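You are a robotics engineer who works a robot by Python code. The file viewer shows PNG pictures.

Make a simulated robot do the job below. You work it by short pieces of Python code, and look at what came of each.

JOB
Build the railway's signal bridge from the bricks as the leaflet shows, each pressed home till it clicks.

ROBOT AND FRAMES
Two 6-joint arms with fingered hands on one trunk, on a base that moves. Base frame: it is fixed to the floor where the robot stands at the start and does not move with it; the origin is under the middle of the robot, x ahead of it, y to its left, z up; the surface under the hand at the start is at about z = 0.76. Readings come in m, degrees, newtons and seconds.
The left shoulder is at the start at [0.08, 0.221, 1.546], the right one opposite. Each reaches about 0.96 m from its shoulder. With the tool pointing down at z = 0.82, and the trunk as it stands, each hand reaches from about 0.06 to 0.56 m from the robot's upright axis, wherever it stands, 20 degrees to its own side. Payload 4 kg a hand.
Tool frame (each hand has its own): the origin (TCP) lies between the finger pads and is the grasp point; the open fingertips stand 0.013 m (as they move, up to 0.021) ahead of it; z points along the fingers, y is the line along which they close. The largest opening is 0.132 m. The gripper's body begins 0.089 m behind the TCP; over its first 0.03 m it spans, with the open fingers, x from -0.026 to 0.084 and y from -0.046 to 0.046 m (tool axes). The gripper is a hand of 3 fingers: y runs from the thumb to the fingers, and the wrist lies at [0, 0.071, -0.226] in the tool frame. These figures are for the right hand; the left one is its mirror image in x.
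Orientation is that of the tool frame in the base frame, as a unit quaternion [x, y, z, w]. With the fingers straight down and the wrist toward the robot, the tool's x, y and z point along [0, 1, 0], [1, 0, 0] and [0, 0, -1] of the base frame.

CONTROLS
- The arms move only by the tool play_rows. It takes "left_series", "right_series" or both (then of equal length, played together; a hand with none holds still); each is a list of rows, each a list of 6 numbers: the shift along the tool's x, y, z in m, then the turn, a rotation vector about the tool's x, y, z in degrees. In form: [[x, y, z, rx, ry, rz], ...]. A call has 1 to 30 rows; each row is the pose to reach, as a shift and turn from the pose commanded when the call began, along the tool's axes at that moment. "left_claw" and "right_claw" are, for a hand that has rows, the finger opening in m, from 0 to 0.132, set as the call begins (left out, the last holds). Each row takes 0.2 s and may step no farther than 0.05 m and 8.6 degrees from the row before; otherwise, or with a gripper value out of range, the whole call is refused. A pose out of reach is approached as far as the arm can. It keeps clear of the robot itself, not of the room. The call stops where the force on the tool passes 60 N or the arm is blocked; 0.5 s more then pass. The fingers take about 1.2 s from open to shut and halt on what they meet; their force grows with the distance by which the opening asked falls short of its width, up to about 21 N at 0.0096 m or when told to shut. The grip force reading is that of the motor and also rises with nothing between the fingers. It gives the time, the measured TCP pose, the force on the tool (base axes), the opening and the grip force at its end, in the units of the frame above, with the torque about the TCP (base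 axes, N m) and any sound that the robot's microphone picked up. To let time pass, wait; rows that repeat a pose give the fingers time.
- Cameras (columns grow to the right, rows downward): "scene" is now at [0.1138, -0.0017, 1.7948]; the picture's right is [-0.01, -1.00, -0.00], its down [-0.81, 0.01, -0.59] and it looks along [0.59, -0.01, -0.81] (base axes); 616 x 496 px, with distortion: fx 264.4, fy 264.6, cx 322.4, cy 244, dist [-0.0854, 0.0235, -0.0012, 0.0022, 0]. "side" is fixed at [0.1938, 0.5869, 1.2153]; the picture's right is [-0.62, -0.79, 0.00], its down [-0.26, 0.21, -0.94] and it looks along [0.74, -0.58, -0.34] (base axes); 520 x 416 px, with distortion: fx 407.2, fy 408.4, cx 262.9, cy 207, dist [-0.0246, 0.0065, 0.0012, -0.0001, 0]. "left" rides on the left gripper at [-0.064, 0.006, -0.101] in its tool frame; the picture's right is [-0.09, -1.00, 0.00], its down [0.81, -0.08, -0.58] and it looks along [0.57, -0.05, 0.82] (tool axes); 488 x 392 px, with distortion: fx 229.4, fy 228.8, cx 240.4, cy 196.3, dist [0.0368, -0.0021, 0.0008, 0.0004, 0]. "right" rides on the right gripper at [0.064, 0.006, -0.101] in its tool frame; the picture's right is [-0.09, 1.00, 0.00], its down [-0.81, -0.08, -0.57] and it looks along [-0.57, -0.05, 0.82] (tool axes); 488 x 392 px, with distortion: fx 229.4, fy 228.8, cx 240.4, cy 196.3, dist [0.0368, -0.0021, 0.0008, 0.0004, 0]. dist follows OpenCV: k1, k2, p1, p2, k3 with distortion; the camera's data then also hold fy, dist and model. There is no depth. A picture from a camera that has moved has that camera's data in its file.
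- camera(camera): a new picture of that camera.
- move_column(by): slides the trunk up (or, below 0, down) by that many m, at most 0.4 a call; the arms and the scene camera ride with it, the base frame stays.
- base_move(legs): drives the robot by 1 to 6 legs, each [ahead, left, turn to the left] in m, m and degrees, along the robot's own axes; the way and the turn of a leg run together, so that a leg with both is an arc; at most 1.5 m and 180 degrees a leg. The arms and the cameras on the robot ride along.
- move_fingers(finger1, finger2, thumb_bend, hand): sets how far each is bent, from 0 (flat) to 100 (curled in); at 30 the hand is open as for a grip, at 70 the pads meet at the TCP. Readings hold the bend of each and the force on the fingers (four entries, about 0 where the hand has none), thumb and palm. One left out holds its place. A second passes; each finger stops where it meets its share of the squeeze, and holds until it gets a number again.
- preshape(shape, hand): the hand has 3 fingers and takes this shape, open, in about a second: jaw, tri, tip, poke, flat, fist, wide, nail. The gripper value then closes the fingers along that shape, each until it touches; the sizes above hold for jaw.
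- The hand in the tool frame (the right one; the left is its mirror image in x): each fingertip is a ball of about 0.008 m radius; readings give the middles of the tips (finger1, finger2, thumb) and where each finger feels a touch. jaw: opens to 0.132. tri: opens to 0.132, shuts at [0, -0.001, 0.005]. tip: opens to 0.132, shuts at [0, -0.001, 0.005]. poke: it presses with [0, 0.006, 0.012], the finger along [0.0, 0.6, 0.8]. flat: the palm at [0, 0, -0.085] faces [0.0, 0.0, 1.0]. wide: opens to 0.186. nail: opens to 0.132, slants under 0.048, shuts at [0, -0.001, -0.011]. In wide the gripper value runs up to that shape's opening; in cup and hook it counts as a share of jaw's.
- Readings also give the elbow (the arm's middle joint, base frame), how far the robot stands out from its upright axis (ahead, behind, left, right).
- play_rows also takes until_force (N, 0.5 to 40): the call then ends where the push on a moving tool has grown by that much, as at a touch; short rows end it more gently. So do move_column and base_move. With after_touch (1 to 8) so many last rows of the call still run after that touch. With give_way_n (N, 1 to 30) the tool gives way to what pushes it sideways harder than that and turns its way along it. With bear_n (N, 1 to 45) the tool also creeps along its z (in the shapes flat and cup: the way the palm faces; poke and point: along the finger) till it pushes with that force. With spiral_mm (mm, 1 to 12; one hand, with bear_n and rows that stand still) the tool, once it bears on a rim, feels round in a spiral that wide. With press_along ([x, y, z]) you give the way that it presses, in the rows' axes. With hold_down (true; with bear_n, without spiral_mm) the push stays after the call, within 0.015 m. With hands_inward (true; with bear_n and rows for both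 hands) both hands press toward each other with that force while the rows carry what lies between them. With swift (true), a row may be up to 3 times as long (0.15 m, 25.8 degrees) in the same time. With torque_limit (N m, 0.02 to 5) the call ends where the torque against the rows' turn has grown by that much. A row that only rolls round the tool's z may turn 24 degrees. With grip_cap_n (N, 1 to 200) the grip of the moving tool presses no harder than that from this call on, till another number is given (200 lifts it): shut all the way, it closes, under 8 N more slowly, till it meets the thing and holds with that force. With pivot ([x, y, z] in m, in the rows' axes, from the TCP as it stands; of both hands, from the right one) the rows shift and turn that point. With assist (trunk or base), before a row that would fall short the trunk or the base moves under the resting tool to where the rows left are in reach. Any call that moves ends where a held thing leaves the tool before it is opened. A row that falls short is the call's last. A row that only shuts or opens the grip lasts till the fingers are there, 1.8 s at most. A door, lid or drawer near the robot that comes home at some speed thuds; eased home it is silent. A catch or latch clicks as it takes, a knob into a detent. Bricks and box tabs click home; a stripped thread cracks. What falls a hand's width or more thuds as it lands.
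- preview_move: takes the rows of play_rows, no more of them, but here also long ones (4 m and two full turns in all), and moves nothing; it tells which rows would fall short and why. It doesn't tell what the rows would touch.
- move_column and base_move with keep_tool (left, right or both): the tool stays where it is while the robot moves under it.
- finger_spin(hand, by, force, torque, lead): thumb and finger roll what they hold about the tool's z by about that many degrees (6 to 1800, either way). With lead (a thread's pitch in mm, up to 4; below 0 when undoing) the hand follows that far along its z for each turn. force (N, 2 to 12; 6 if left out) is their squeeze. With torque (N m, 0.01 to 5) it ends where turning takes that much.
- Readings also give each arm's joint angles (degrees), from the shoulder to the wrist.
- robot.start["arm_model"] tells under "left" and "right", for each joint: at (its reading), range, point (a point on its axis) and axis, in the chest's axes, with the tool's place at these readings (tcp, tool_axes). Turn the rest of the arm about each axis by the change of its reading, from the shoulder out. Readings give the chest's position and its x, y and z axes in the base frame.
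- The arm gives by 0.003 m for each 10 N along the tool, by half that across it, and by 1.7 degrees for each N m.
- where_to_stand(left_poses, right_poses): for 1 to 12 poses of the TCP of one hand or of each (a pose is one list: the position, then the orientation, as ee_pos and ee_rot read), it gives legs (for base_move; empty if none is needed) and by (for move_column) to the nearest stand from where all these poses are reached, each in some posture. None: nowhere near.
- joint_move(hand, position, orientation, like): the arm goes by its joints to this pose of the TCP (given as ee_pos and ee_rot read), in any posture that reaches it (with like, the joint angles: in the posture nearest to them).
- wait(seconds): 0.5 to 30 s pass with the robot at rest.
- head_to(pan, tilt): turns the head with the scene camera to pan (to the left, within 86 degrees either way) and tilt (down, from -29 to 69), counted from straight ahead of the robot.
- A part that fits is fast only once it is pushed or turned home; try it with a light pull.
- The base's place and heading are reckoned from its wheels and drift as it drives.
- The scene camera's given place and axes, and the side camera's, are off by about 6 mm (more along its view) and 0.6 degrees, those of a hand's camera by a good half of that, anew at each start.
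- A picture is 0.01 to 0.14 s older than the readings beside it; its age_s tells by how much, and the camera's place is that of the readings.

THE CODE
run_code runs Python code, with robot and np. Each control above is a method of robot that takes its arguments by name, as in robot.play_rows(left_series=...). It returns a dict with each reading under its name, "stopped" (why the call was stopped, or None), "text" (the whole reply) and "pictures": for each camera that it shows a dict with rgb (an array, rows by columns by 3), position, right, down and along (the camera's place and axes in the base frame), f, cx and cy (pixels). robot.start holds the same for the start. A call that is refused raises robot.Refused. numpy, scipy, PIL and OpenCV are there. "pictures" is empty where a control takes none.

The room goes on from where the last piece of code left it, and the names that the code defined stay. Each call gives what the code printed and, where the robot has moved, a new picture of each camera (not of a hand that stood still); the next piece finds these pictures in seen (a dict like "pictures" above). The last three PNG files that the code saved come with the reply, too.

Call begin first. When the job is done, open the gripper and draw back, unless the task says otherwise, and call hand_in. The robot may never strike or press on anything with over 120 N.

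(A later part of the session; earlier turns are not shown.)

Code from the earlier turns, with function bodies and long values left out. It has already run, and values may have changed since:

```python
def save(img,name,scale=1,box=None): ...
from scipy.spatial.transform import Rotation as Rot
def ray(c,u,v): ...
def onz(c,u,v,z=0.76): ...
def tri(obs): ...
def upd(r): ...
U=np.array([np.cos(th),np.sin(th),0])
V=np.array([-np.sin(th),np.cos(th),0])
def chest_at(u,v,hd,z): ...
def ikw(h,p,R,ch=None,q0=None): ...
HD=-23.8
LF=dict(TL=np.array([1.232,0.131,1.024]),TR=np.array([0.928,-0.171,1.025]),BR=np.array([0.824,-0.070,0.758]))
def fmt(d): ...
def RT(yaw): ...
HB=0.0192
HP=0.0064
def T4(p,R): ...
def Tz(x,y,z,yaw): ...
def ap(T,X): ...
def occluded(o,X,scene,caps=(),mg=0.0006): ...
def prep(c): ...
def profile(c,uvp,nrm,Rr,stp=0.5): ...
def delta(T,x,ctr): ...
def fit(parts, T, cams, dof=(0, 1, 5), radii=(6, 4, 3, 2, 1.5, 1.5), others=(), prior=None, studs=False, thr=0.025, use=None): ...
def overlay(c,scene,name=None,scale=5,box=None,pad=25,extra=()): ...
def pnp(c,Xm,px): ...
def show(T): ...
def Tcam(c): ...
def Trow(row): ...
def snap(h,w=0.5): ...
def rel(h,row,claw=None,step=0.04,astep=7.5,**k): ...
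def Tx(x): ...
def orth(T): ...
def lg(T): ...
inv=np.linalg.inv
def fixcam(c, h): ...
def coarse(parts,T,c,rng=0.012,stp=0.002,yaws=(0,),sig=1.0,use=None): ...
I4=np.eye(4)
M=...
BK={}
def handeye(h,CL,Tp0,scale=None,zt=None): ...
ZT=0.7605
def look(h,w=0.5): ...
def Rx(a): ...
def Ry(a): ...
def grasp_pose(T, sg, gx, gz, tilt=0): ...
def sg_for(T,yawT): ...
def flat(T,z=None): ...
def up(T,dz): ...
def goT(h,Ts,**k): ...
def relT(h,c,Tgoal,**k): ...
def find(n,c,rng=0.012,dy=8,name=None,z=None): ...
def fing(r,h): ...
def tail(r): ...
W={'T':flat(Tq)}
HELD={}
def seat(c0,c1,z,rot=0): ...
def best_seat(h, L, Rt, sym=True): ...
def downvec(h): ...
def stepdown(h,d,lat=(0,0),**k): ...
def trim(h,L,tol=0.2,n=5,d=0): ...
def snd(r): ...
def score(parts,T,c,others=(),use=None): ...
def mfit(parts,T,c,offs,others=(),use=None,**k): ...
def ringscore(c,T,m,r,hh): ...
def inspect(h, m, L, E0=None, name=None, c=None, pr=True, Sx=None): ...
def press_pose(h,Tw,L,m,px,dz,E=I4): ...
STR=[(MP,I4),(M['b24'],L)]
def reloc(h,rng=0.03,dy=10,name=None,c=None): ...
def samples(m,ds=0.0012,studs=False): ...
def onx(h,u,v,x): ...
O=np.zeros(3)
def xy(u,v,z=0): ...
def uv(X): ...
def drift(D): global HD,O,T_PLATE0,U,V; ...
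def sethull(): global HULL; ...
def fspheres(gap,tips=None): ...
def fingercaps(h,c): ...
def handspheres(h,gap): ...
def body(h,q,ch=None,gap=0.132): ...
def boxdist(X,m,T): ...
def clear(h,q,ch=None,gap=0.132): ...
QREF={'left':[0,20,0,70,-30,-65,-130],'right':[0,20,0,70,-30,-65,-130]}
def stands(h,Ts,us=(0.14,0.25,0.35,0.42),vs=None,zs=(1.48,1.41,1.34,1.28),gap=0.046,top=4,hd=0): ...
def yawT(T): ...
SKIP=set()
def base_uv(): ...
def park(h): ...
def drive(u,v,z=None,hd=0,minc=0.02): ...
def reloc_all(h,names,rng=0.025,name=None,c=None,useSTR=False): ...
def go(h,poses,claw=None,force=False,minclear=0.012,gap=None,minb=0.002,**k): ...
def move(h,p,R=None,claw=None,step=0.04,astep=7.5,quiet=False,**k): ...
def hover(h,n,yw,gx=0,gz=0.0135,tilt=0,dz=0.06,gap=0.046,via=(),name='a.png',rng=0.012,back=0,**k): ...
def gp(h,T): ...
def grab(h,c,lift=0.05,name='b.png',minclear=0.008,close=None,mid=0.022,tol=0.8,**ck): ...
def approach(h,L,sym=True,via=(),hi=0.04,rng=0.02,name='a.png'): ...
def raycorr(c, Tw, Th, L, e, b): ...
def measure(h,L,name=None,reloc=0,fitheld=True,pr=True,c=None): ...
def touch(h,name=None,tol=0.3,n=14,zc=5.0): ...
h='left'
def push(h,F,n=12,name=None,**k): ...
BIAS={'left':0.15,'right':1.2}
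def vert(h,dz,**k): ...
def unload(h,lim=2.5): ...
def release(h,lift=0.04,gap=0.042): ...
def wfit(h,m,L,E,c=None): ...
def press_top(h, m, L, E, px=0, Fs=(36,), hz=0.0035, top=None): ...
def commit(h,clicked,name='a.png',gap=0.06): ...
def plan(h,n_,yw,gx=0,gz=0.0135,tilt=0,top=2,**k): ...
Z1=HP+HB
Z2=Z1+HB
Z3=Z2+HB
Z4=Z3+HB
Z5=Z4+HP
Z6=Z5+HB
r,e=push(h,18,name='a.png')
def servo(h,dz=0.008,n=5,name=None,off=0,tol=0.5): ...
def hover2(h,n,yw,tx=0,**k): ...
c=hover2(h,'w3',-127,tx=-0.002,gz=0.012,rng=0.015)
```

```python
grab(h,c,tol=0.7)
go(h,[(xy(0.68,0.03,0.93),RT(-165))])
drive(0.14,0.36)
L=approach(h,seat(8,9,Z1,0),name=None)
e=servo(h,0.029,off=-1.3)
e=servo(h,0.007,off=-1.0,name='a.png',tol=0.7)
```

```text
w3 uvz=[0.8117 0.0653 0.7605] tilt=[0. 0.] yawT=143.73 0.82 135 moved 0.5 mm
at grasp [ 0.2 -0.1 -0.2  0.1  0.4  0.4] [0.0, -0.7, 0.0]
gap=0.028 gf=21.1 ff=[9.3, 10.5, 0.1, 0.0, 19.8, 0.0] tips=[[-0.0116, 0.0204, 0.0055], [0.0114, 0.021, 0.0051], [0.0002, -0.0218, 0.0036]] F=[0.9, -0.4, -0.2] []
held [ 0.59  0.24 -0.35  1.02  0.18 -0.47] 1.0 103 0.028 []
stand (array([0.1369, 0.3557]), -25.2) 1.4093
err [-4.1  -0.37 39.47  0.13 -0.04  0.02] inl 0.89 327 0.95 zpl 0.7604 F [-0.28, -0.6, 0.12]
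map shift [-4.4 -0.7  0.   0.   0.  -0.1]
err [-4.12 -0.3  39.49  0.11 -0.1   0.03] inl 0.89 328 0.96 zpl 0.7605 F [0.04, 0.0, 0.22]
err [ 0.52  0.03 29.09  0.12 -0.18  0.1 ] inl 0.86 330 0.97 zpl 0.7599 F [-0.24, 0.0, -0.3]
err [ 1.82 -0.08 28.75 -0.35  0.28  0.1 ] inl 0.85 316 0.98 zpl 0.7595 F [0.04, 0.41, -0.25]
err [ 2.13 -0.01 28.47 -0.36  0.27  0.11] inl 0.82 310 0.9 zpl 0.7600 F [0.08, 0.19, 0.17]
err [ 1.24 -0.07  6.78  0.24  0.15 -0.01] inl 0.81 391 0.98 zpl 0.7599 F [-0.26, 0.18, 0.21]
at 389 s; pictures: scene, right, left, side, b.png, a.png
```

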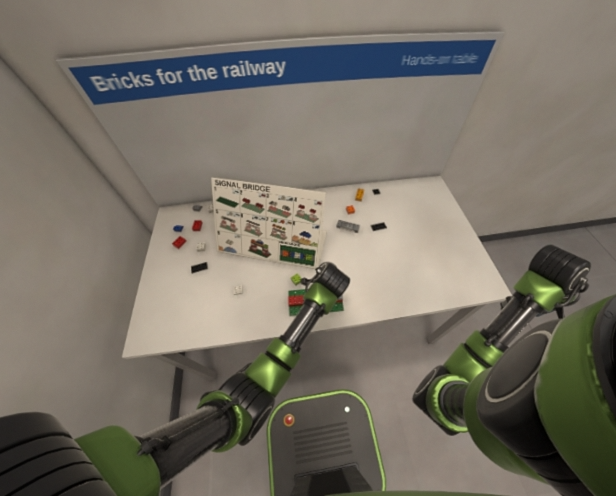

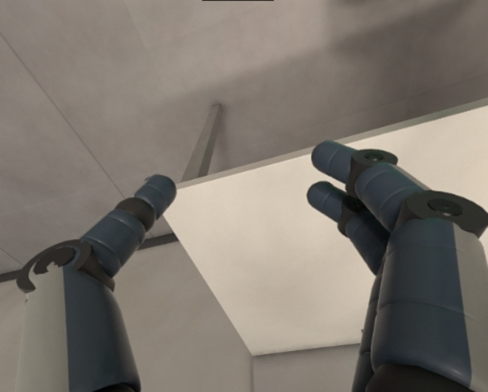

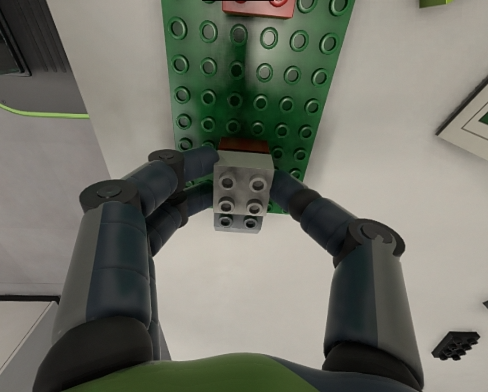

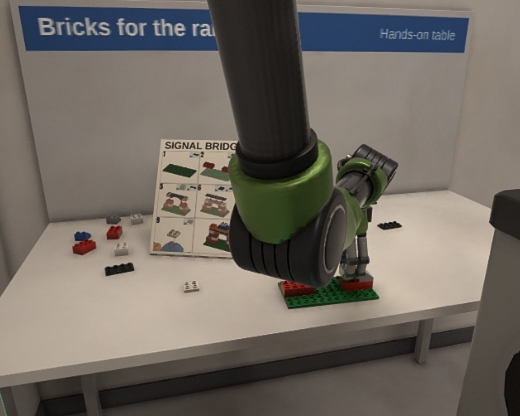

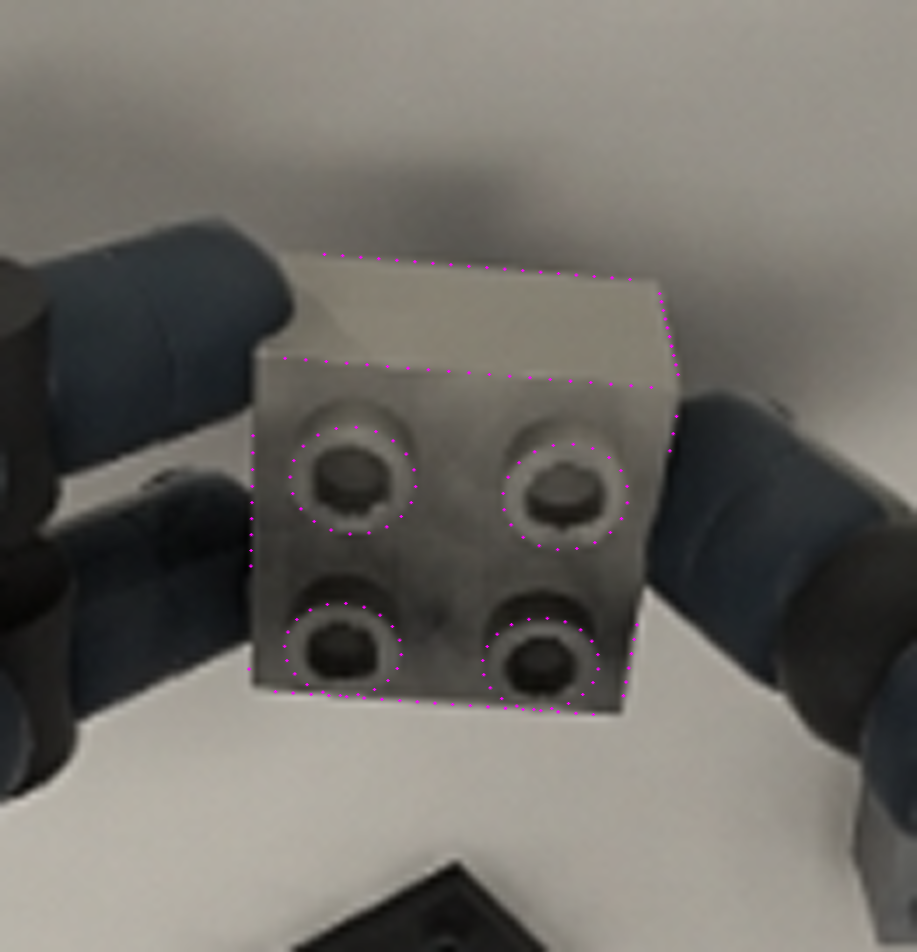

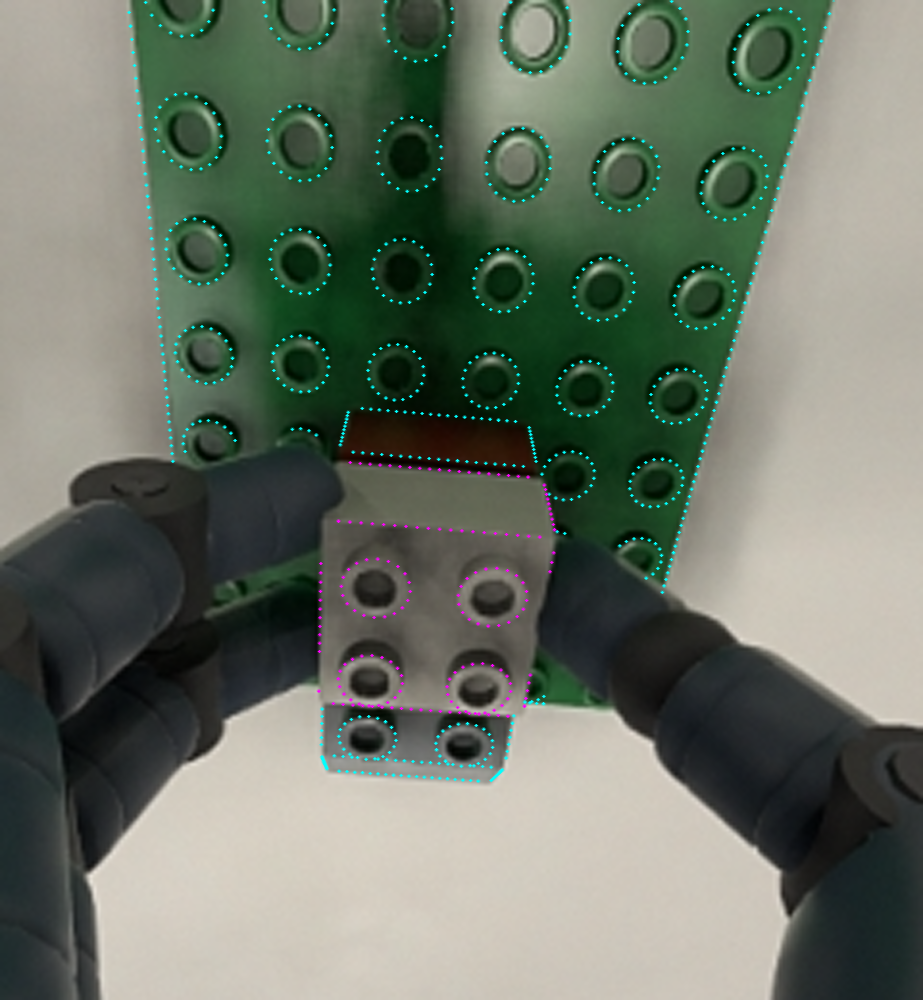

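```python
def clicked(r):return any('click' in s for s in snd(r))
def seat_it(h,F=18,name='a.png',zc=3.8,lim=0.6):
    e=touch(h,zc=zc)
    if np.abs(e[:2]).max()>lim or e[2]>4.6:print('NOT CENTRED');return False,e
    r,e=push(h,F,name=name);return clicked(r),e
ck,e=seat_it(h)
if ck:release(h);E=commit(h,True,name='b.png')
```

```text
err [ 0.52  0.    6.32  0.24  0.06 -0.02] inl 0.78 387 0.94 zpl 0.7601 F [-0.23, -0.43, 0.04]
err [-0.15  0.09  5.6   0.24  0.05 -0.05] inl 0.78 384 0.94 zpl 0.7605 F [0.16, 0.16, 0.24]
err [-0.57  0.11  4.09  0.21  0.05 -0.14] inl 0.77 369 0.93 zpl 0.7604 F [0.27, -0.41, 0.03]
err [-0.29  0.12  3.35  0.24 -0.   -0.07] inl 0.8 381 0.93 zpl 0.7603 F [-0.04, -0.25, -0.16]
err [ 0.1  -0.98  4.03  0.26 -0.   -0.03] inl 0.79 382 0.95 zpl 0.7599 F [-0.36, 0.04, 0.1]
err [ 0.56 -0.02  4.29  0.28 -0.04  0.01] inl 0.84 383 0.95 zpl 0.7605 F [0.0, 0.1, -0.01]
err [-0.01  1.05  4.44  0.29 -0.1  -0.02] inl 0.81 393 0.92 zpl 0.7597 F [-0.29, -0.09, 0.04]
err [ 0.47 -0.68  4.06  0.43 -0.02  0.19] inl 0.81 385 0.75 zpl 0.7598 F [-0.08, -0.17, -0.16]
err [ 0.42 -0.73  4.05  0.5   0.    0.4 ] inl 0.82 386 0.91 zpl 0.7598 F [0.14, 0.05, -0.12]
err [-0.5  -0.4   3.24  0.51  0.03  0.52] inl 0.76 378 0.95 zpl 0.7602 F [0.07, -0.43, 0.58]
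err [-0.41 -0.29  3.28  0.53  0.05  0.61] inl 0.75 378 0.93 zpl 0.7602 F [0.37, -0.16, 0.28]
err [-0.39 -0.29  3.23  0.56  0.08  0.65] inl 0.77 378 0.96 zpl 0.7602 F [0.11, 0.12, 0.46]
err [-0.47 -0.14  3.53  0.51  0.03  0.57] inl 0.79 376 0.95 zpl 0.7599 F [0.14, -0.21, -0.09]
err [ 0.73 -0.23  3.99  0.47  0.14  0.6 ] inl 0.81 381 0.96 zpl 0.7607 F [0.18, -0.28, -0.23]
touch at 3.99 lat [ 0.65 -0.23] lat if on stud tops [ 0.74 -0.23]
NOT CENTRED
at 410 s; pictures: scene, left, side
```

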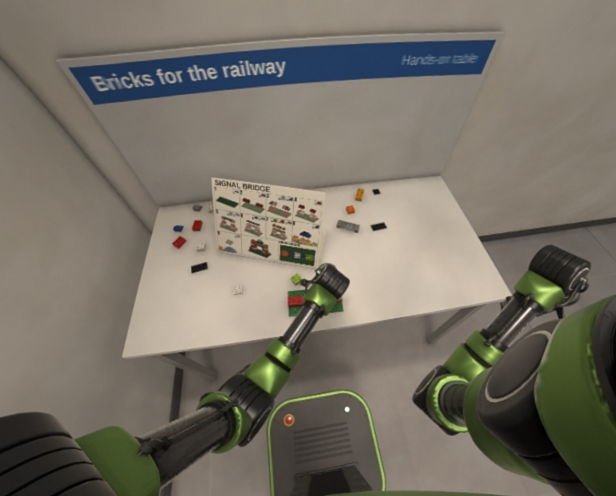

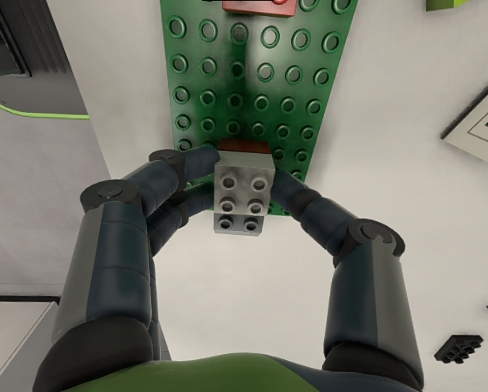

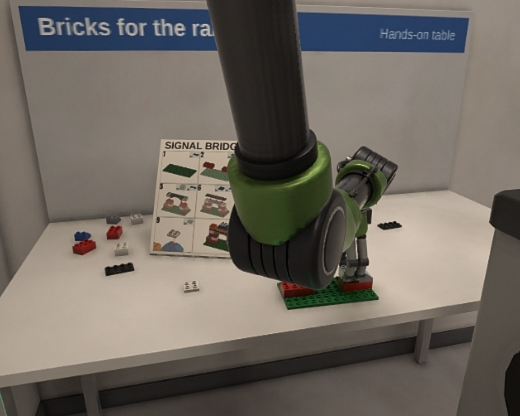

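```python
def touch(h,name=None,tol=0.45,n=16,zc=3.6,b=None):
    L=HELD[h]['L'];F0=np.array(upd(robot.wait(seconds=1.0))[h+'_mean force']);b=BIAS[h] if b is None else b
    if F0[2]>1.0:F0[2]=0
    c,Tw,Th,e=measure(h,L,pr=False);log=[]
    for i in range(n):
        lat=raycorr(c,Tw,Th,L,e,b);off=np.abs(lat).max()
        d=0.0 if (off>tol and e[2]<zc+1.3) else 0.0009
        corr=np.where(np.abs(lat)>0.2,-np.clip(lat*0.55,-0.6,0.6)*1e-3,0)
        r=stepdown(h,d,corr);Fz=r[h+'_mean force'][2]-F0[2]
        c,Tw,Th,e=measure(h,L,name,pr=False);log.append('(%.2f %.2f %.1f|%.1f)'%(*e[:3],Fz))
        if snd(r):print(snd(r))
        if Fz>2.0:break
    print(' '.join(log));print('touch',e.round(2),'F %.1f'%Fz);return e,Fz
def seat_it(h,F=18,name='a.png',zc=3.6,lim=0.7,b=None):
    e,Fz=touch(h,zc=zc,b=b)
    if np.abs(e[:2]).max()>lim or e[2]>4.6 or Fz<2:print('NOT CENTRED');return False,e
    r,e=push(h,F,name=name);return clicked(r),e
ck,e=seat_it(h,b=-0.3)
if ck:release(h);E=commit(h,True,name='b.png')
```

```text
(-0.00 -0.20 4.2|-0.2) (-0.51 -0.13 2.9|0.7) (-0.63 -0.10 2.8|1.5) (-0.60 -0.09 2.8|1.6) (-0.74 -0.14 2.4|3.3)
touch [-0.74 -0.14  2.4   0.5   0.08  0.24] F 3.3
NOT CENTRED
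at 419 s; pictures: scene, side
```

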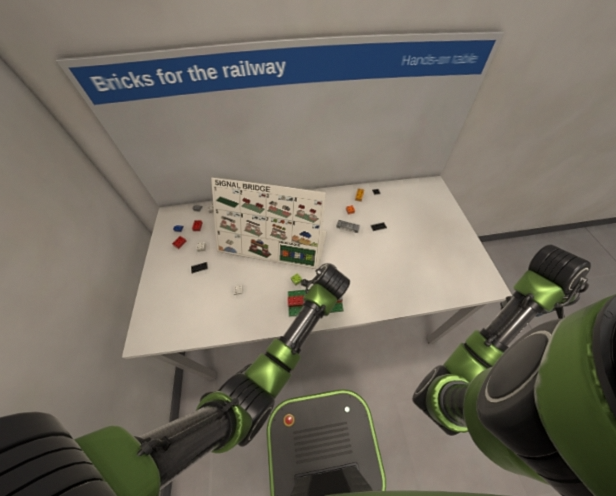

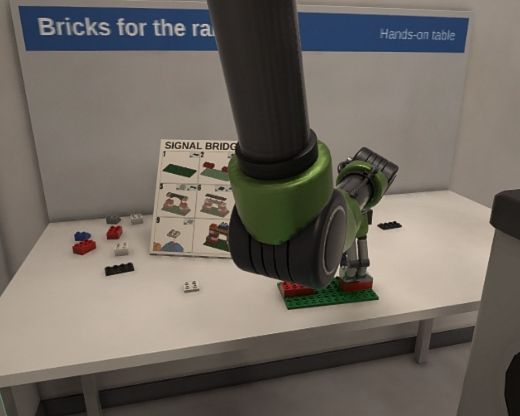

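```python
def seat_it(h,F=18,name='a.png',zc=3.6,lim=0.6,b=None):
    e,Fz=touch(h,zc=zc,b=b);L=HELD[h]['L'];c,Tw,Th,e=measure(h,L,pr=False);lat=raycorr(c,Tw,Th,L,e,np.clip(e[2]-3.3,-1.5,1.5));print('corrected',lat.round(2))
    if np.abs(lat).max()>lim or e[2]>4.8 or Fz<2:print('NOT CENTRED');return False,e
    r,e=push(h,F,name=name);return clicked(r),e
r,e=push(h,18,name='a.png')
if clicked(r):release(h);E=commit(h,True,name='b.png')
```

```text
push 18 ['heard: click'] [-1.14, 2.36, 14.69] 0.03
err [-0.59 -0.03 -0.23 -0.21 -0.09 -0.26] inl 0.76 386 0.88 zpl 0.7600 F [-1.29, 2.31, 16.93]
released at 2.09 [] [-0.13, -0.05, 0.76] 0.0418
seat err [-0.38  0.07 -0.17 -0.11 -0.04 -0.04] inl 0.84 0.96 145
placed w3 4 plate from start 27.1 mm
at 429 s; pictures: scene, left, side, a.png, b.png
```

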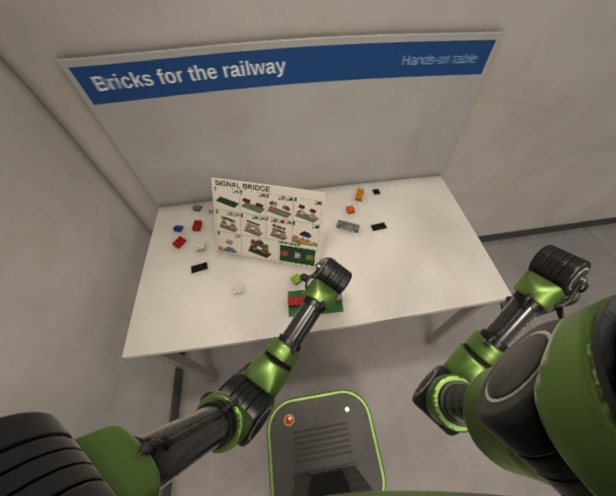

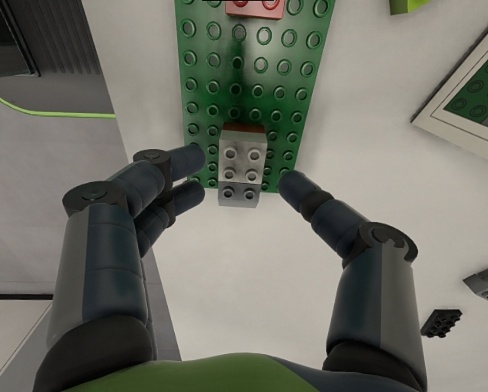

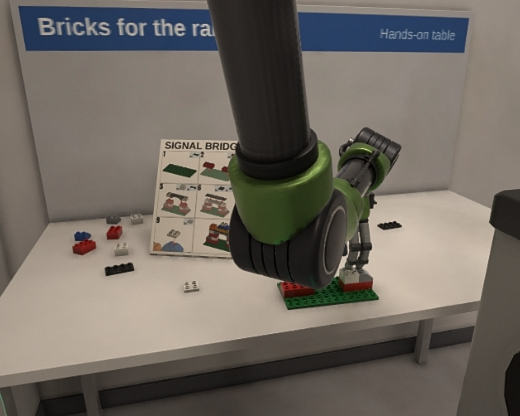

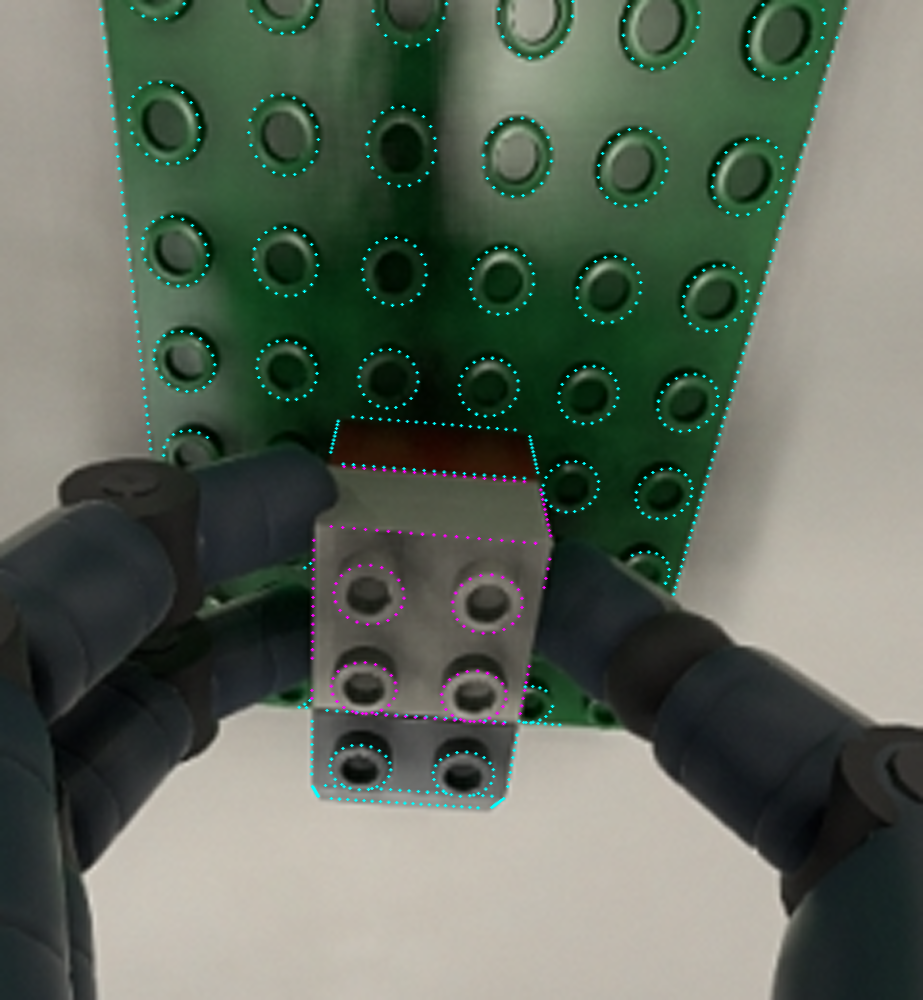

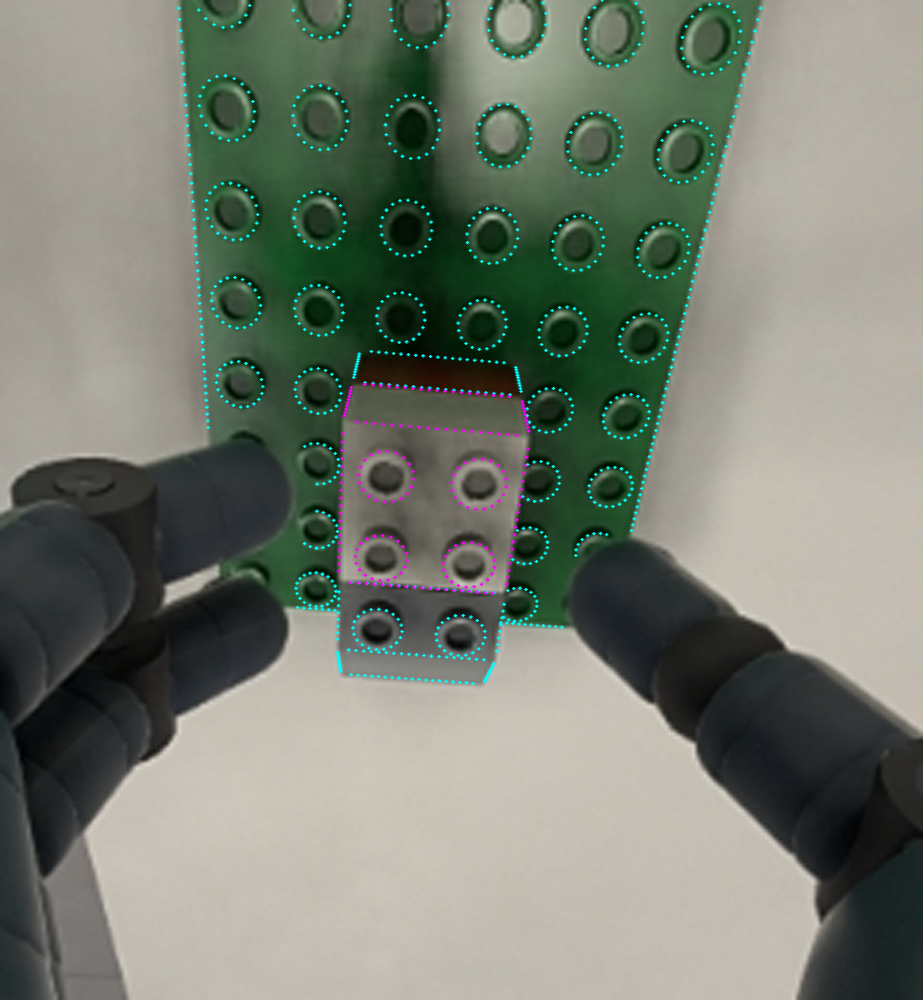

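```python
for t in (-10,-15):
    plan(h,'greyL',-110,gx=-0.003,gz=0.0115,tilt=t,us=(0.35,0.42),vs=(0.45,0.55,0.62),zs=(1.41,1.34))
for n_ in ('w1','w4','blue2'):print(n_,show(BK[n_]['T']))
def RTt(yaw,lean,leandir):
    # tool of that yaw, its top leaning by 'lean' degrees toward the table heading 'leandir'
    a=np.radians(HD+leandir);ax=np.array([-np.sin(a),np.cos(a),0]);return Rot.from_rotvec(ax*np.radians(lean)).as_matrix()@RT(yaw)
for t in (-15,-25,15,25):
    plan(h,'w1',-80,gz=0.013,tilt=t,us=(0.35,0.42),vs=(0.45,0.55,0.62),zs=(1.41,1.34),top=1)
    plan(h,'w1',-170,gz=0.013,tilt=t,us=(0.35,0.42),vs=(0.45,0.55,0.62),zs=(1.41,1.34),top=1)
```

```text
left greyL -110 tilt -10
  u=0.42 v=0.55 z=1.34 margin=29 leaf=0.050 back=0.020 wall=0.249 table=0.001 bricks=0.002 [  -5.   38.    0.   58.  -37.  -78. -100.]
  u=0.42 v=0.62 z=1.34 margin=24 leaf=0.061 back=0.020 wall=0.179 table=0.001 bricks=0.002 [-12.  40.   0.  55. -39. -80. -93.]
left greyL -110 tilt -15
  u=0.42 v=0.55 z=1.34 margin=37 leaf=0.049 back=0.026 wall=0.249 table=0.000 bricks=0.003 [ -5.  34.   0.  64. -36. -75. -98.]
  u=0.42 v=0.62 z=1.34 margin=33 leaf=0.061 back=0.026 wall=0.179 table=0.000 bricks=0.003 [-11.  36.   0.  61. -38. -78. -92.]
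w1 uvz=[1.1459 0.7012 0.7605] tilt=[0. 0.] yawT=101.42
w4 uvz=[1.156  0.6003 0.7605] tilt=[0. 0.] yawT=105.20
blue2 uvz=[1.1412 0.5107 0.7605] tilt=[0. 0.] yawT=-79.37
left w1 -79 tilt -15
left w1 -169 tilt -15
  u=0.42 v=0.55 z=1.34 margin=17 leaf=-0.026 back=-0.005 wall=0.249 table=0.002 bricks=0.034 [ -14.   38.    0.   58.  -30.  -65. -155.]
left w1 -79 tilt -25
left w1 -169 tilt -25
  u=0.42 v=0.45 z=1.34 margin=9 leaf=-0.041 back=-0.007 wall=0.349 table=-0.000 bricks=0.034 [  -8.   37.    0.   57.  -35.  -63. -163.]
left w1 -79 tilt 15
  u=0.42 v=0.45 z=1.34 margin=21 leaf=-0.028 back=0.037 wall=0.327 table=0.002 bricks=0.020 [ -5.  38.   0.  58. -42. -94. -72.]
left w1 -169 tilt 15
  u=0.42 v=0.62 z=1.41 margin=20 leaf=0.075 back=0.000 wall=0.179 table=0.002 bricks=0.027 [ -10.   32.    0.   56.   -4.  -46. -152.]
left w1 -79 tilt 25
  u=0.42 v=0.45 z=1.34 margin=26 leaf=-0.046 back=0.037 wall=0.329 table=-0.000 bricks=0.021 [ -6.  31.   0.  68. -45. -89. -67.]
left w1 -169 tilt 25
  u=0.42 v=0.62 z=1.34 margin=14 leaf=0.086 back=0.002 wall=0.179 table=-0.000 bricks=0.022 [  -6.   29.    0.   70.    8.  -54. -155.]
at 429 s; pictures: none, as the robot has not moved
```

```python
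go(h,[(xy(0.60,0.40,0.95),RT(-170)),(xy(0.62,0.74,0.95),RT(-150))],claw=0.09)
drive(0.14,0.56);drive(0.42,0.56,1.36)
c=reloc_all(h,'w1 greyL blue1 red2 red3 w2 w4'.split())
VW=[]
for p_,R_ in [(xy(1.03,0.80,0.90),RT(-150)),(xy(1.08,0.80,0.87),RTt(-170,15,90))]:
    go(h,[(p_,R_)]);VW.append(look(h))
for i,c in enumerate(VW):save(c['rgb'][::-1,::-1],f'v{i}.png',2.4)
```

```text
stand (array([0.1435, 0.5654]), -25.2) 1.4095
stand (array([0.4168, 0.5586]), -24.7) 1.3596
map shift [ 1.3 -0.6  0.   0.   0.   0.4] 0.64 1173
at 444 s; pictures: scene, right, left, side, v0.png, v1.png
```

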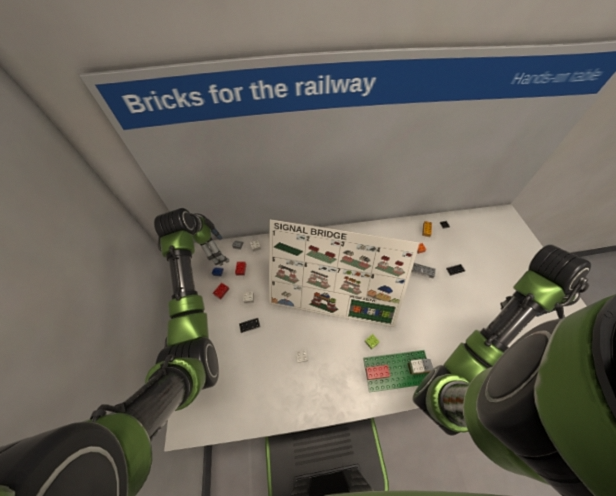

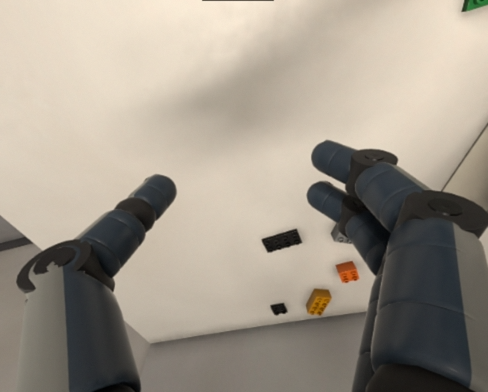

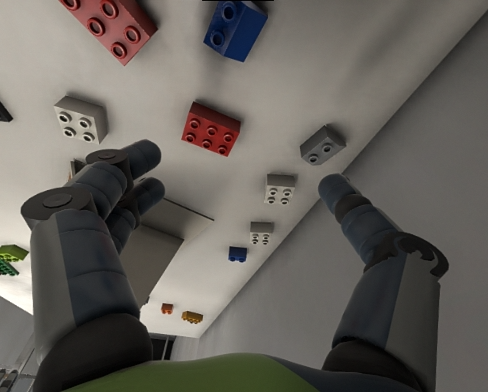

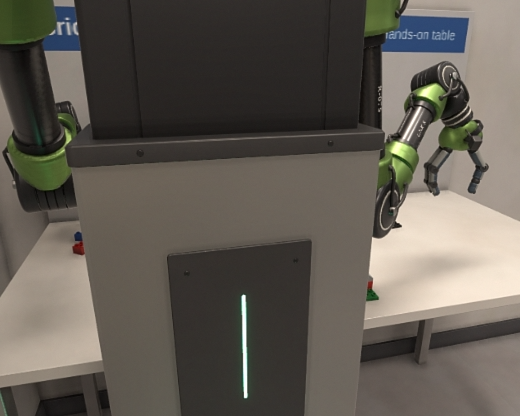

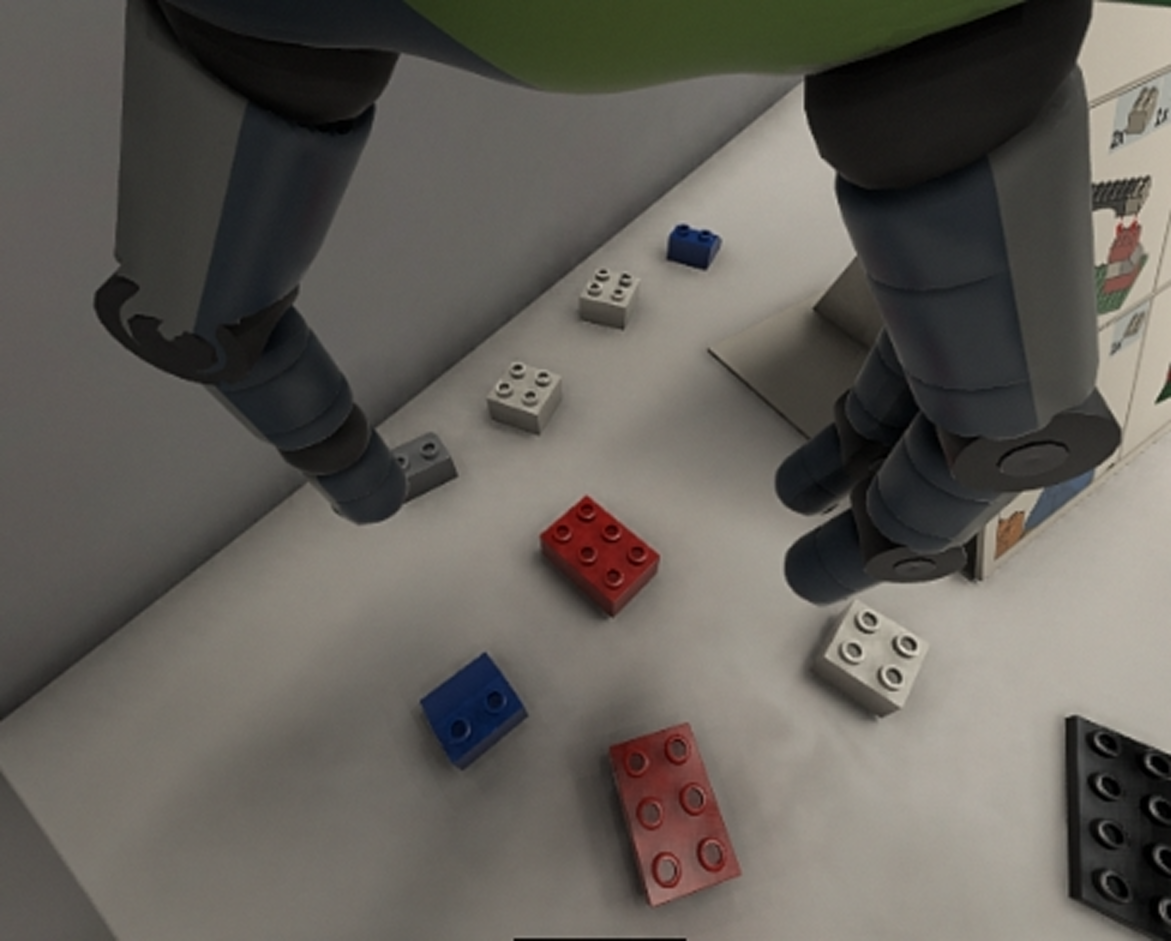

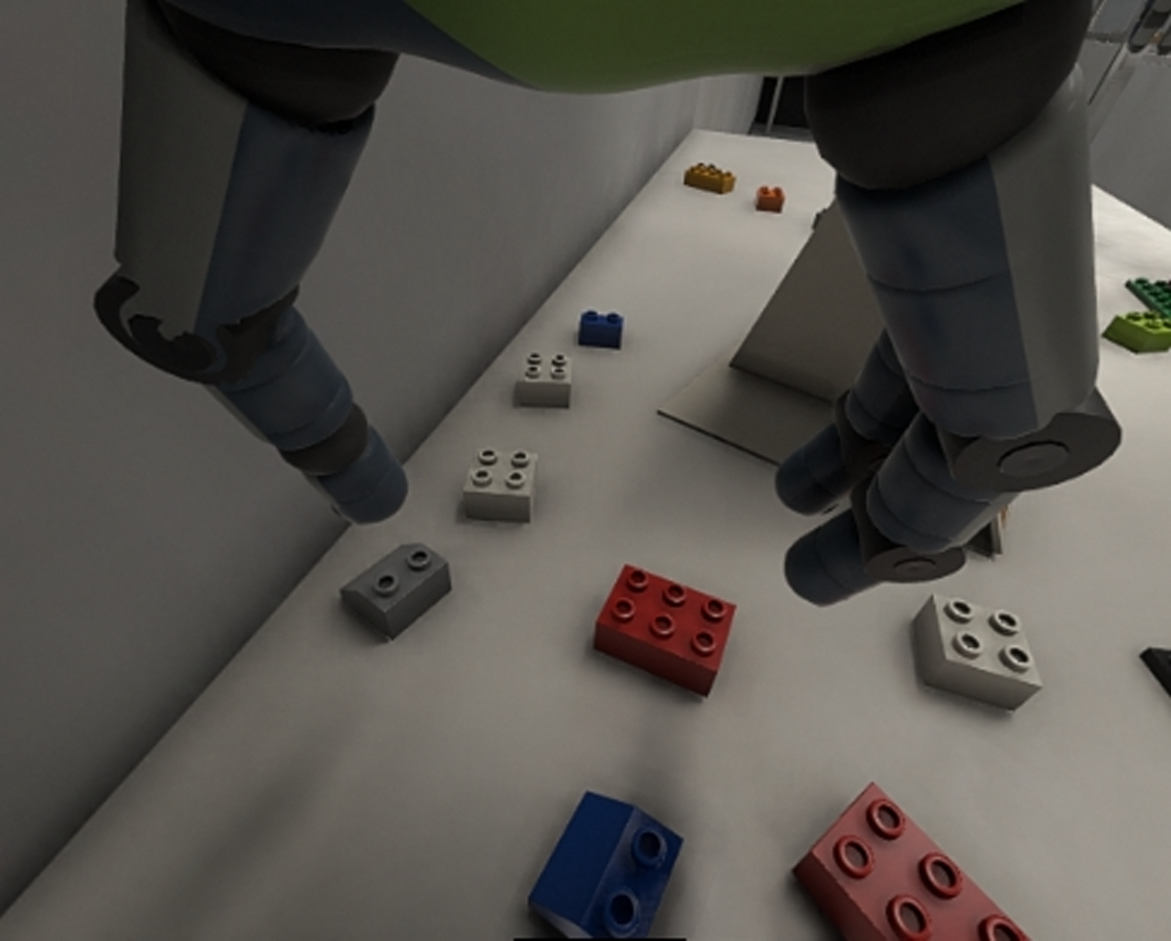

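```python
def fl(x,y):return 487-((x+.5)/2.4-.5),391-((y+.5)/2.4-.5)
for n_ in 'w1 w4 blue2 greyL red3 w2 blue1 red2'.split():
    m_=M[BK[n_]['k']];T_,s_=coarse([(m_,I4)],flat(BK[n_]['T']),VW[1 if n_ not in('red2','blue1') else 0],0.01,0.001,np.arange(-9,10,3));T_,i_=fit([(m_,I4)],T_,VW,radii=(3,2,1.5,1.2));print(n_,show(T_),i_['inl'],lg(inv(BK[n_]['T'])@T_).round(1));BK[n_]['T']=T_
for i,px in [(0,(0,722)),(0,(300,487)),(0,(600,250)),(0,(800,90)),(1,(0,915)),(1,(345,530)),(1,(560,285)),(1,(692,130))]:print('wall',uv(onz(VW[i],*fl(*px),ZT)))
for nm,a,b in [('basecorner',(708,350),(657,411)),('strutfoot',(812,311),(729,365)),('BL',(980,580),(997,558))]:
    X,e=tri([(VW[0],*fl(*a)),(VW[1],*fl(*b))]);print(nm,uv(X),e,uv(onz(VW[1],*fl(*b),ZT+0.002)))
Sf=onz(VW[1],*fl(729,365),ZT+0.003);exl=(LF['TR']-LF['TL']);exl/=np.linalg.norm(exl)
for i,px in [(1,(833,204)),(0,(857,258))]:
    d=ray(VW[i],*fl(*px));o=VW[i]['position'];t=((Sf-o)@exl)/(d@exl);print('strut edge',uv(o+d*t))
print({k:uv(v) for k,v in LF.items()})
```

```text
w1 uvz=[1.1465 0.7018 0.7605] tilt=[0. 0.] yawT=102.57 0.7 [ 0.4 -0.7  0.   0.   0.   1.2]
w4 uvz=[1.1603 0.6014 0.7605] tilt=[0. 0.] yawT=109.12 0.52 [-0.1 -4.4  0.   0.   0.   3.9]
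blue2 uvz=[1.1413 0.5108 0.7605] tilt=[0. 0.] yawT=-80.44 0.77 [-0.1  0.1  0.   0.   0.  -1.1]
greyL uvz=[1.1657 0.7695 0.7605] tilt=[0. 0.] yawT=-21.23 0.59 [-0.5 -0.4  0.   0.   0.  -1. ]
red3 uvz=[1.0539 0.7595 0.7605] tilt=[0. 0.] yawT=171.39 0.62 [ 1.4 -2.7  0.   0.   0.   0.3]
w2 uvz=[0.9354 0.7328 0.7605] tilt=[0. 0.] yawT=86.69 0.52 [ 0.9 -0.4  0.   0.   0.   0.4]
blue1 uvz=[1.0586 0.8433 0.7605] tilt=[0. 0.] yawT=-15.82 0.62 [-0.5  2.6  0.   0.   0.  -0.2]
red2 uvz=[0.9751 0.8284 0.7605] tilt=[0. 0.] yawT=141.13 0.67 [ 1.4 -0.2  0.   0.   0.   0.6]
wall [1.2125 0.9544 0.7605]
wall [1.2101 0.8144 0.7605]
wall [1.2019 0.5472 0.7605]
wall [1.1893 0.2102 0.7605]
wall [1.2105 0.8899 0.7605]
wall [1.2073 0.7438 0.7605]
wall [1.1994 0.426  0.7605]
wall [ 1.1813 -0.4122  0.7605]
basecorner [1.0818 0.5999 0.7641] [array([0. , 0.1]), array([-0. , -0.1])] [1.0821 0.5974 0.7625]
strutfoot [1.0422 0.534  0.769 ] [array([0.1, 0.3]), array([-0.1, -0.2])] [1.0418 0.5212 0.7625]
BL [0.9034 0.6648 0.7617] [array([-0.2, -1. ]), array([0.6, 0.9])] [0.9037 0.667  0.7625]
strut edge [1.0094 0.5352 0.878 ]
strut edge [1.0304 0.5274 0.808 ]
{'TL': array([1.045, 0.611, 1.022]), 'TR': array([0.8985, 0.219 , 1.022 ]), 'BR': array([0.762, 0.27 , 0.76 ]), 'BL': array([0.9085, 0.662 , 0.76  ])}
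at 444 s; pictures: none, as the robot has not moved
```

```python
LF['BR']=xy(0.759,0.272,0.762);LF['TL']=xy(1.043,0.613,1.022);LF['TR']=LF['TL']+U*(0.759-0.904)+V*(0.272-0.666)
def sethull():
    global RECTS
    LF['BL']=LF['BR']+LF['TL']-LF['TR'];a=LF['BR']-LF['BL'];an=a/np.linalg.norm(a);bk=np.cross([0,0,1],an)
    def rect(o,e1,e2,t):
        e2=e2-e1*(e2@e1)/(e1@e1);return (o,e1,e2,t)
    f0=LF['BL']+an*0.078+bk*0.18
    RECTS=[rect(LF['BL']+bk*0.003,a,LF['TL']-LF['BL'],0.004),rect(LF['BL'],a,bk*0.192,0.003),rect(f0,a-an*0.156,-bk*0.062+np.array([0,0,0.21]),0.003)]
sethull();print([uv(r[0]) for r in RECTS],uv(RECTS[1][0]+RECTS[1][2]))
def leafdist(X):
    d=9
    for o,e1,e2,t in RECTS:
        Y=X-o;a=np.clip(Y@e1/(e1@e1),0,1);b=np.clip(Y@e2/(e2@e2),0,1);d=np.minimum(d,np.linalg.norm(Y-a[:,None]*e1-b[:,None]*e2,axis=1)-t)
    return d
def walldist(X):return 1.2125-0.023*(0.954-(X-O)@V)-(X-O)@U
def handspheres(h,gap):
    sx=1 if h=='right' else -1
    bodyS=[(0,y,-0.104,0.03) for y in(-0.02,0,0.02)]+[(0,0.005,-0.135,0.044),(0,0.03,-0.17,0.042),(sx*0.070,0.006,-0.11,0.024),(sx*0.045,0.006,-0.13,0.025)]
    return np.vstack([fspheres(gap),bodyS])
def clearX(B):
    X=B[:,:3];r=B[:,3];db=0.2;low=X[:,2]-r<0.95
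    if low.any():
        obs=[(M[b['k']],b['T']) for n,b in BK.items() if n not in SKIP]+([] if 'STR' in SKIP else [(m,W['T']@l) for m,l in STR])
        tip=X[low][X[low][:,2].argmin()]
        for m,T in obs:
            if np.linalg.norm(T[:2,3]-tip[:2])<0.3:db=min(db,(boxdist(X[low],m,T)-r[low]).min())
    return dict(leaf=(leafdist(X)-r).min(),back=(walldist(X)-r).min(),wall=(1.09-(X-O)@V-r).min(),table=(X[:,2]-ZT-r).min(),bricks=db)
def clear(h,q,ch=None,gap=0.132):return clearX(body(h,q,ch,gap))
def grasp_pose(T,sg,gx,gz,tilt=0):
    t,ro=(tilt,0) if np.isscalar(tilt) else tilt
    y=np.array([0,sg,0.]);z=Ry(t)@np.array([0,0,-1.]);R=np.stack([np.cross(y,z),y,z],1)
    R=Rot.from_rotvec(np.array([-sg,0,0])*np.radians(ro)).as_matrix()@R
    return T@T4(np.array([gx,0,gz])-R[:,2]*0.0047+R[:,1]*0.0004,R)
def tipsz(Tg,gap=0.044):return ap(Tg,np.array([(0.012,gap/2+0.008,0.005),(-0.012,gap/2+0.008,0.005),(0,-gap/2-0.008,0.004)]))[:,2]-ZT
def search(h,n_,yws,ts,ros,chs,gap=0.044,top=4,zmax=0.018,gx=0):
    out=[];SKIP.add(n_)
    for yw in yws:
        T=flat(BK[n_]['T'])
        if BK[n_]['k'] in('b22','p22'):T=max([T,T@Tz(0,0,0,90)],key=lambda t:abs(t[:3,1]@RT(yw)[:,1]))
        for t in ts:
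            for ro in ros:
                Tg=grasp_pose(T,sg_for(T,yw),gx,0.012,(t,ro));z=tipsz(Tg,gap);gz=0.012+0.0092-z.min();Tg=up(Tg,gz-0.012);z=tipsz(Tg,0.032)
                if z.max()>zmax:continue
                for k,ch in chs.items():
                    q,e,mg=ikw(h,Tg[:3,3],Tg[:3,:3],ch,QREF[h])
                    if e>1e-3 or mg<6:continue
                    cl=clear(h,q,ch,gap);out.append((min(cl['leaf']-0.005,cl['back'],cl['bricks']+0.012),yw,t,ro,gz,k,mg,cl,q))
    SKIP.discard(n_);out.sort(key=lambda a:-a[0]);print(n_)
    for a in out[:top]:print('  %.3f yw=%d t=%d ro=%d gz=%.4f %s mg=%.0f'%a[:7],fmt(a[7]),a[8].round(0))
    return out
CH={k:chest_at(k[0],k[1],HD,k[2]) for k in[(0.42,0.56,1.36),(0.45,0.62,1.36),(0.45,0.62,1.44),(0.45,0.62,1.28)]}
search(h,'w1',(-80,-170),range(-20,21,10),(-10,-5,0,5,10),CH);
search(h,'w4',(-75,-165),range(-20,21,10),(-10,-5,0,5,10),CH);
search(h,'blue2',(-170,),range(-50,1,10),(-10,-5,0,5,10),CH,zmax=0.04);
```

```text
[array([0.9068, 0.665 , 0.762 ]), array([0.904, 0.666, 0.762]), array([1.046 , 0.5306, 0.762 ])] [1.0842 0.5997 0.762 ]
w1
  0.003 yw=-170 t=10 ro=5 gz=0.0142 (0.45, 0.62, 1.44) mg=29 leaf=0.041 back=0.003 wall=0.179 table=0.002 bricks=0.030 [ -13.   30.    0.   43.  -22.  -29. -136.]
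  0.003 yw=-170 t=10 ro=5 gz=0.0142 (0.42, 0.56, 1.36) mg=18 leaf=0.041 back=0.003 wall=0.239 table=0.002 bricks=0.030 [  -6.   29.    0.   58.   -9.  -42. -154.]
  0.003 yw=-170 t=10 ro=5 gz=0.0142 (0.45, 0.62, 1.36) mg=27 leaf=0.041 back=0.003 wall=0.179 table=0.001 bricks=0.030 [ -13.   25.    0.   64.  -15.  -45. -145.]
  0.003 yw=-170 t=10 ro=5 gz=0.0142 (0.45, 0.62, 1.28) mg=23 leaf=0.041 back=0.003 wall=0.179 table=0.001 bricks=0.030 [ -13.   25.    0.   78.  -13.  -58. -149.]
w4
  -0.015 yw=-165 t=20 ro=-5 gz=0.0111 (0.42, 0.56, 1.36) mg=24 leaf=0.002 back=-0.015 wall=0.239 table=0.001 bricks=0.046 [ -12.   40.    0.   38.   -6.  -40. -137.]
  -0.015 yw=-165 t=20 ro=-5 gz=0.0111 (0.45, 0.62, 1.28) mg=40 leaf=0.002 back=-0.015 wall=0.179 table=0.001 bricks=0.046 [ -18.   34.    0.   63.  -10.  -58. -132.]
  -0.015 yw=-165 t=20 ro=-5 gz=0.0111 (0.45, 0.62, 1.36) mg=31 leaf=0.002 back=-0.015 wall=0.179 table=0.001 bricks=0.046 [ -18.   36.    0.   45.  -12.  -44. -129.]
  -0.019 yw=-165 t=20 ro=0 gz=0.0136 (0.45, 0.62, 1.36) mg=37 leaf=-0.014 back=-0.012 wall=0.179 table=0.001 bricks=0.046 [ -19.   32.    0.   51.  -17.  -42. -126.]
blue2
  0.002 yw=-170 t=-50 ro=-5 gz=0.0159 (0.45, 0.62, 1.36) mg=10 leaf=0.007 back=0.002 wall=0.179 table=0.001 bricks=0.017 [ -18.   33.    0.   40.   41.  -23. -162.]
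  0.002 yw=-170 t=-50 ro=-5 gz=0.0159 (0.45, 0.62, 1.28) mg=28 leaf=0.008 back=0.002 wall=0.179 table=0.001 bricks=0.017 [ -18.   28.    0.   62.   24.  -37. -144.]
  -0.000 yw=-170 t=-50 ro=-10 gz=0.0139 (0.45, 0.62, 1.36) mg=11 leaf=0.018 back=-0.000 wall=0.179 table=0.001 bricks=0.016 [ -17.   36.    0.   34.   42.  -25. -161.]
  -0.000 yw=-170 t=-50 ro=-10 gz=0.0139 (0.45, 0.62, 1.28) mg=29 leaf=0.018 back=-0.000 wall=0.179 table=0.001 bricks=0.016 [ -17.   30.    0.   59.   26.  -40. -143.]
at 444 s; pictures: none, as the robot has not moved
```

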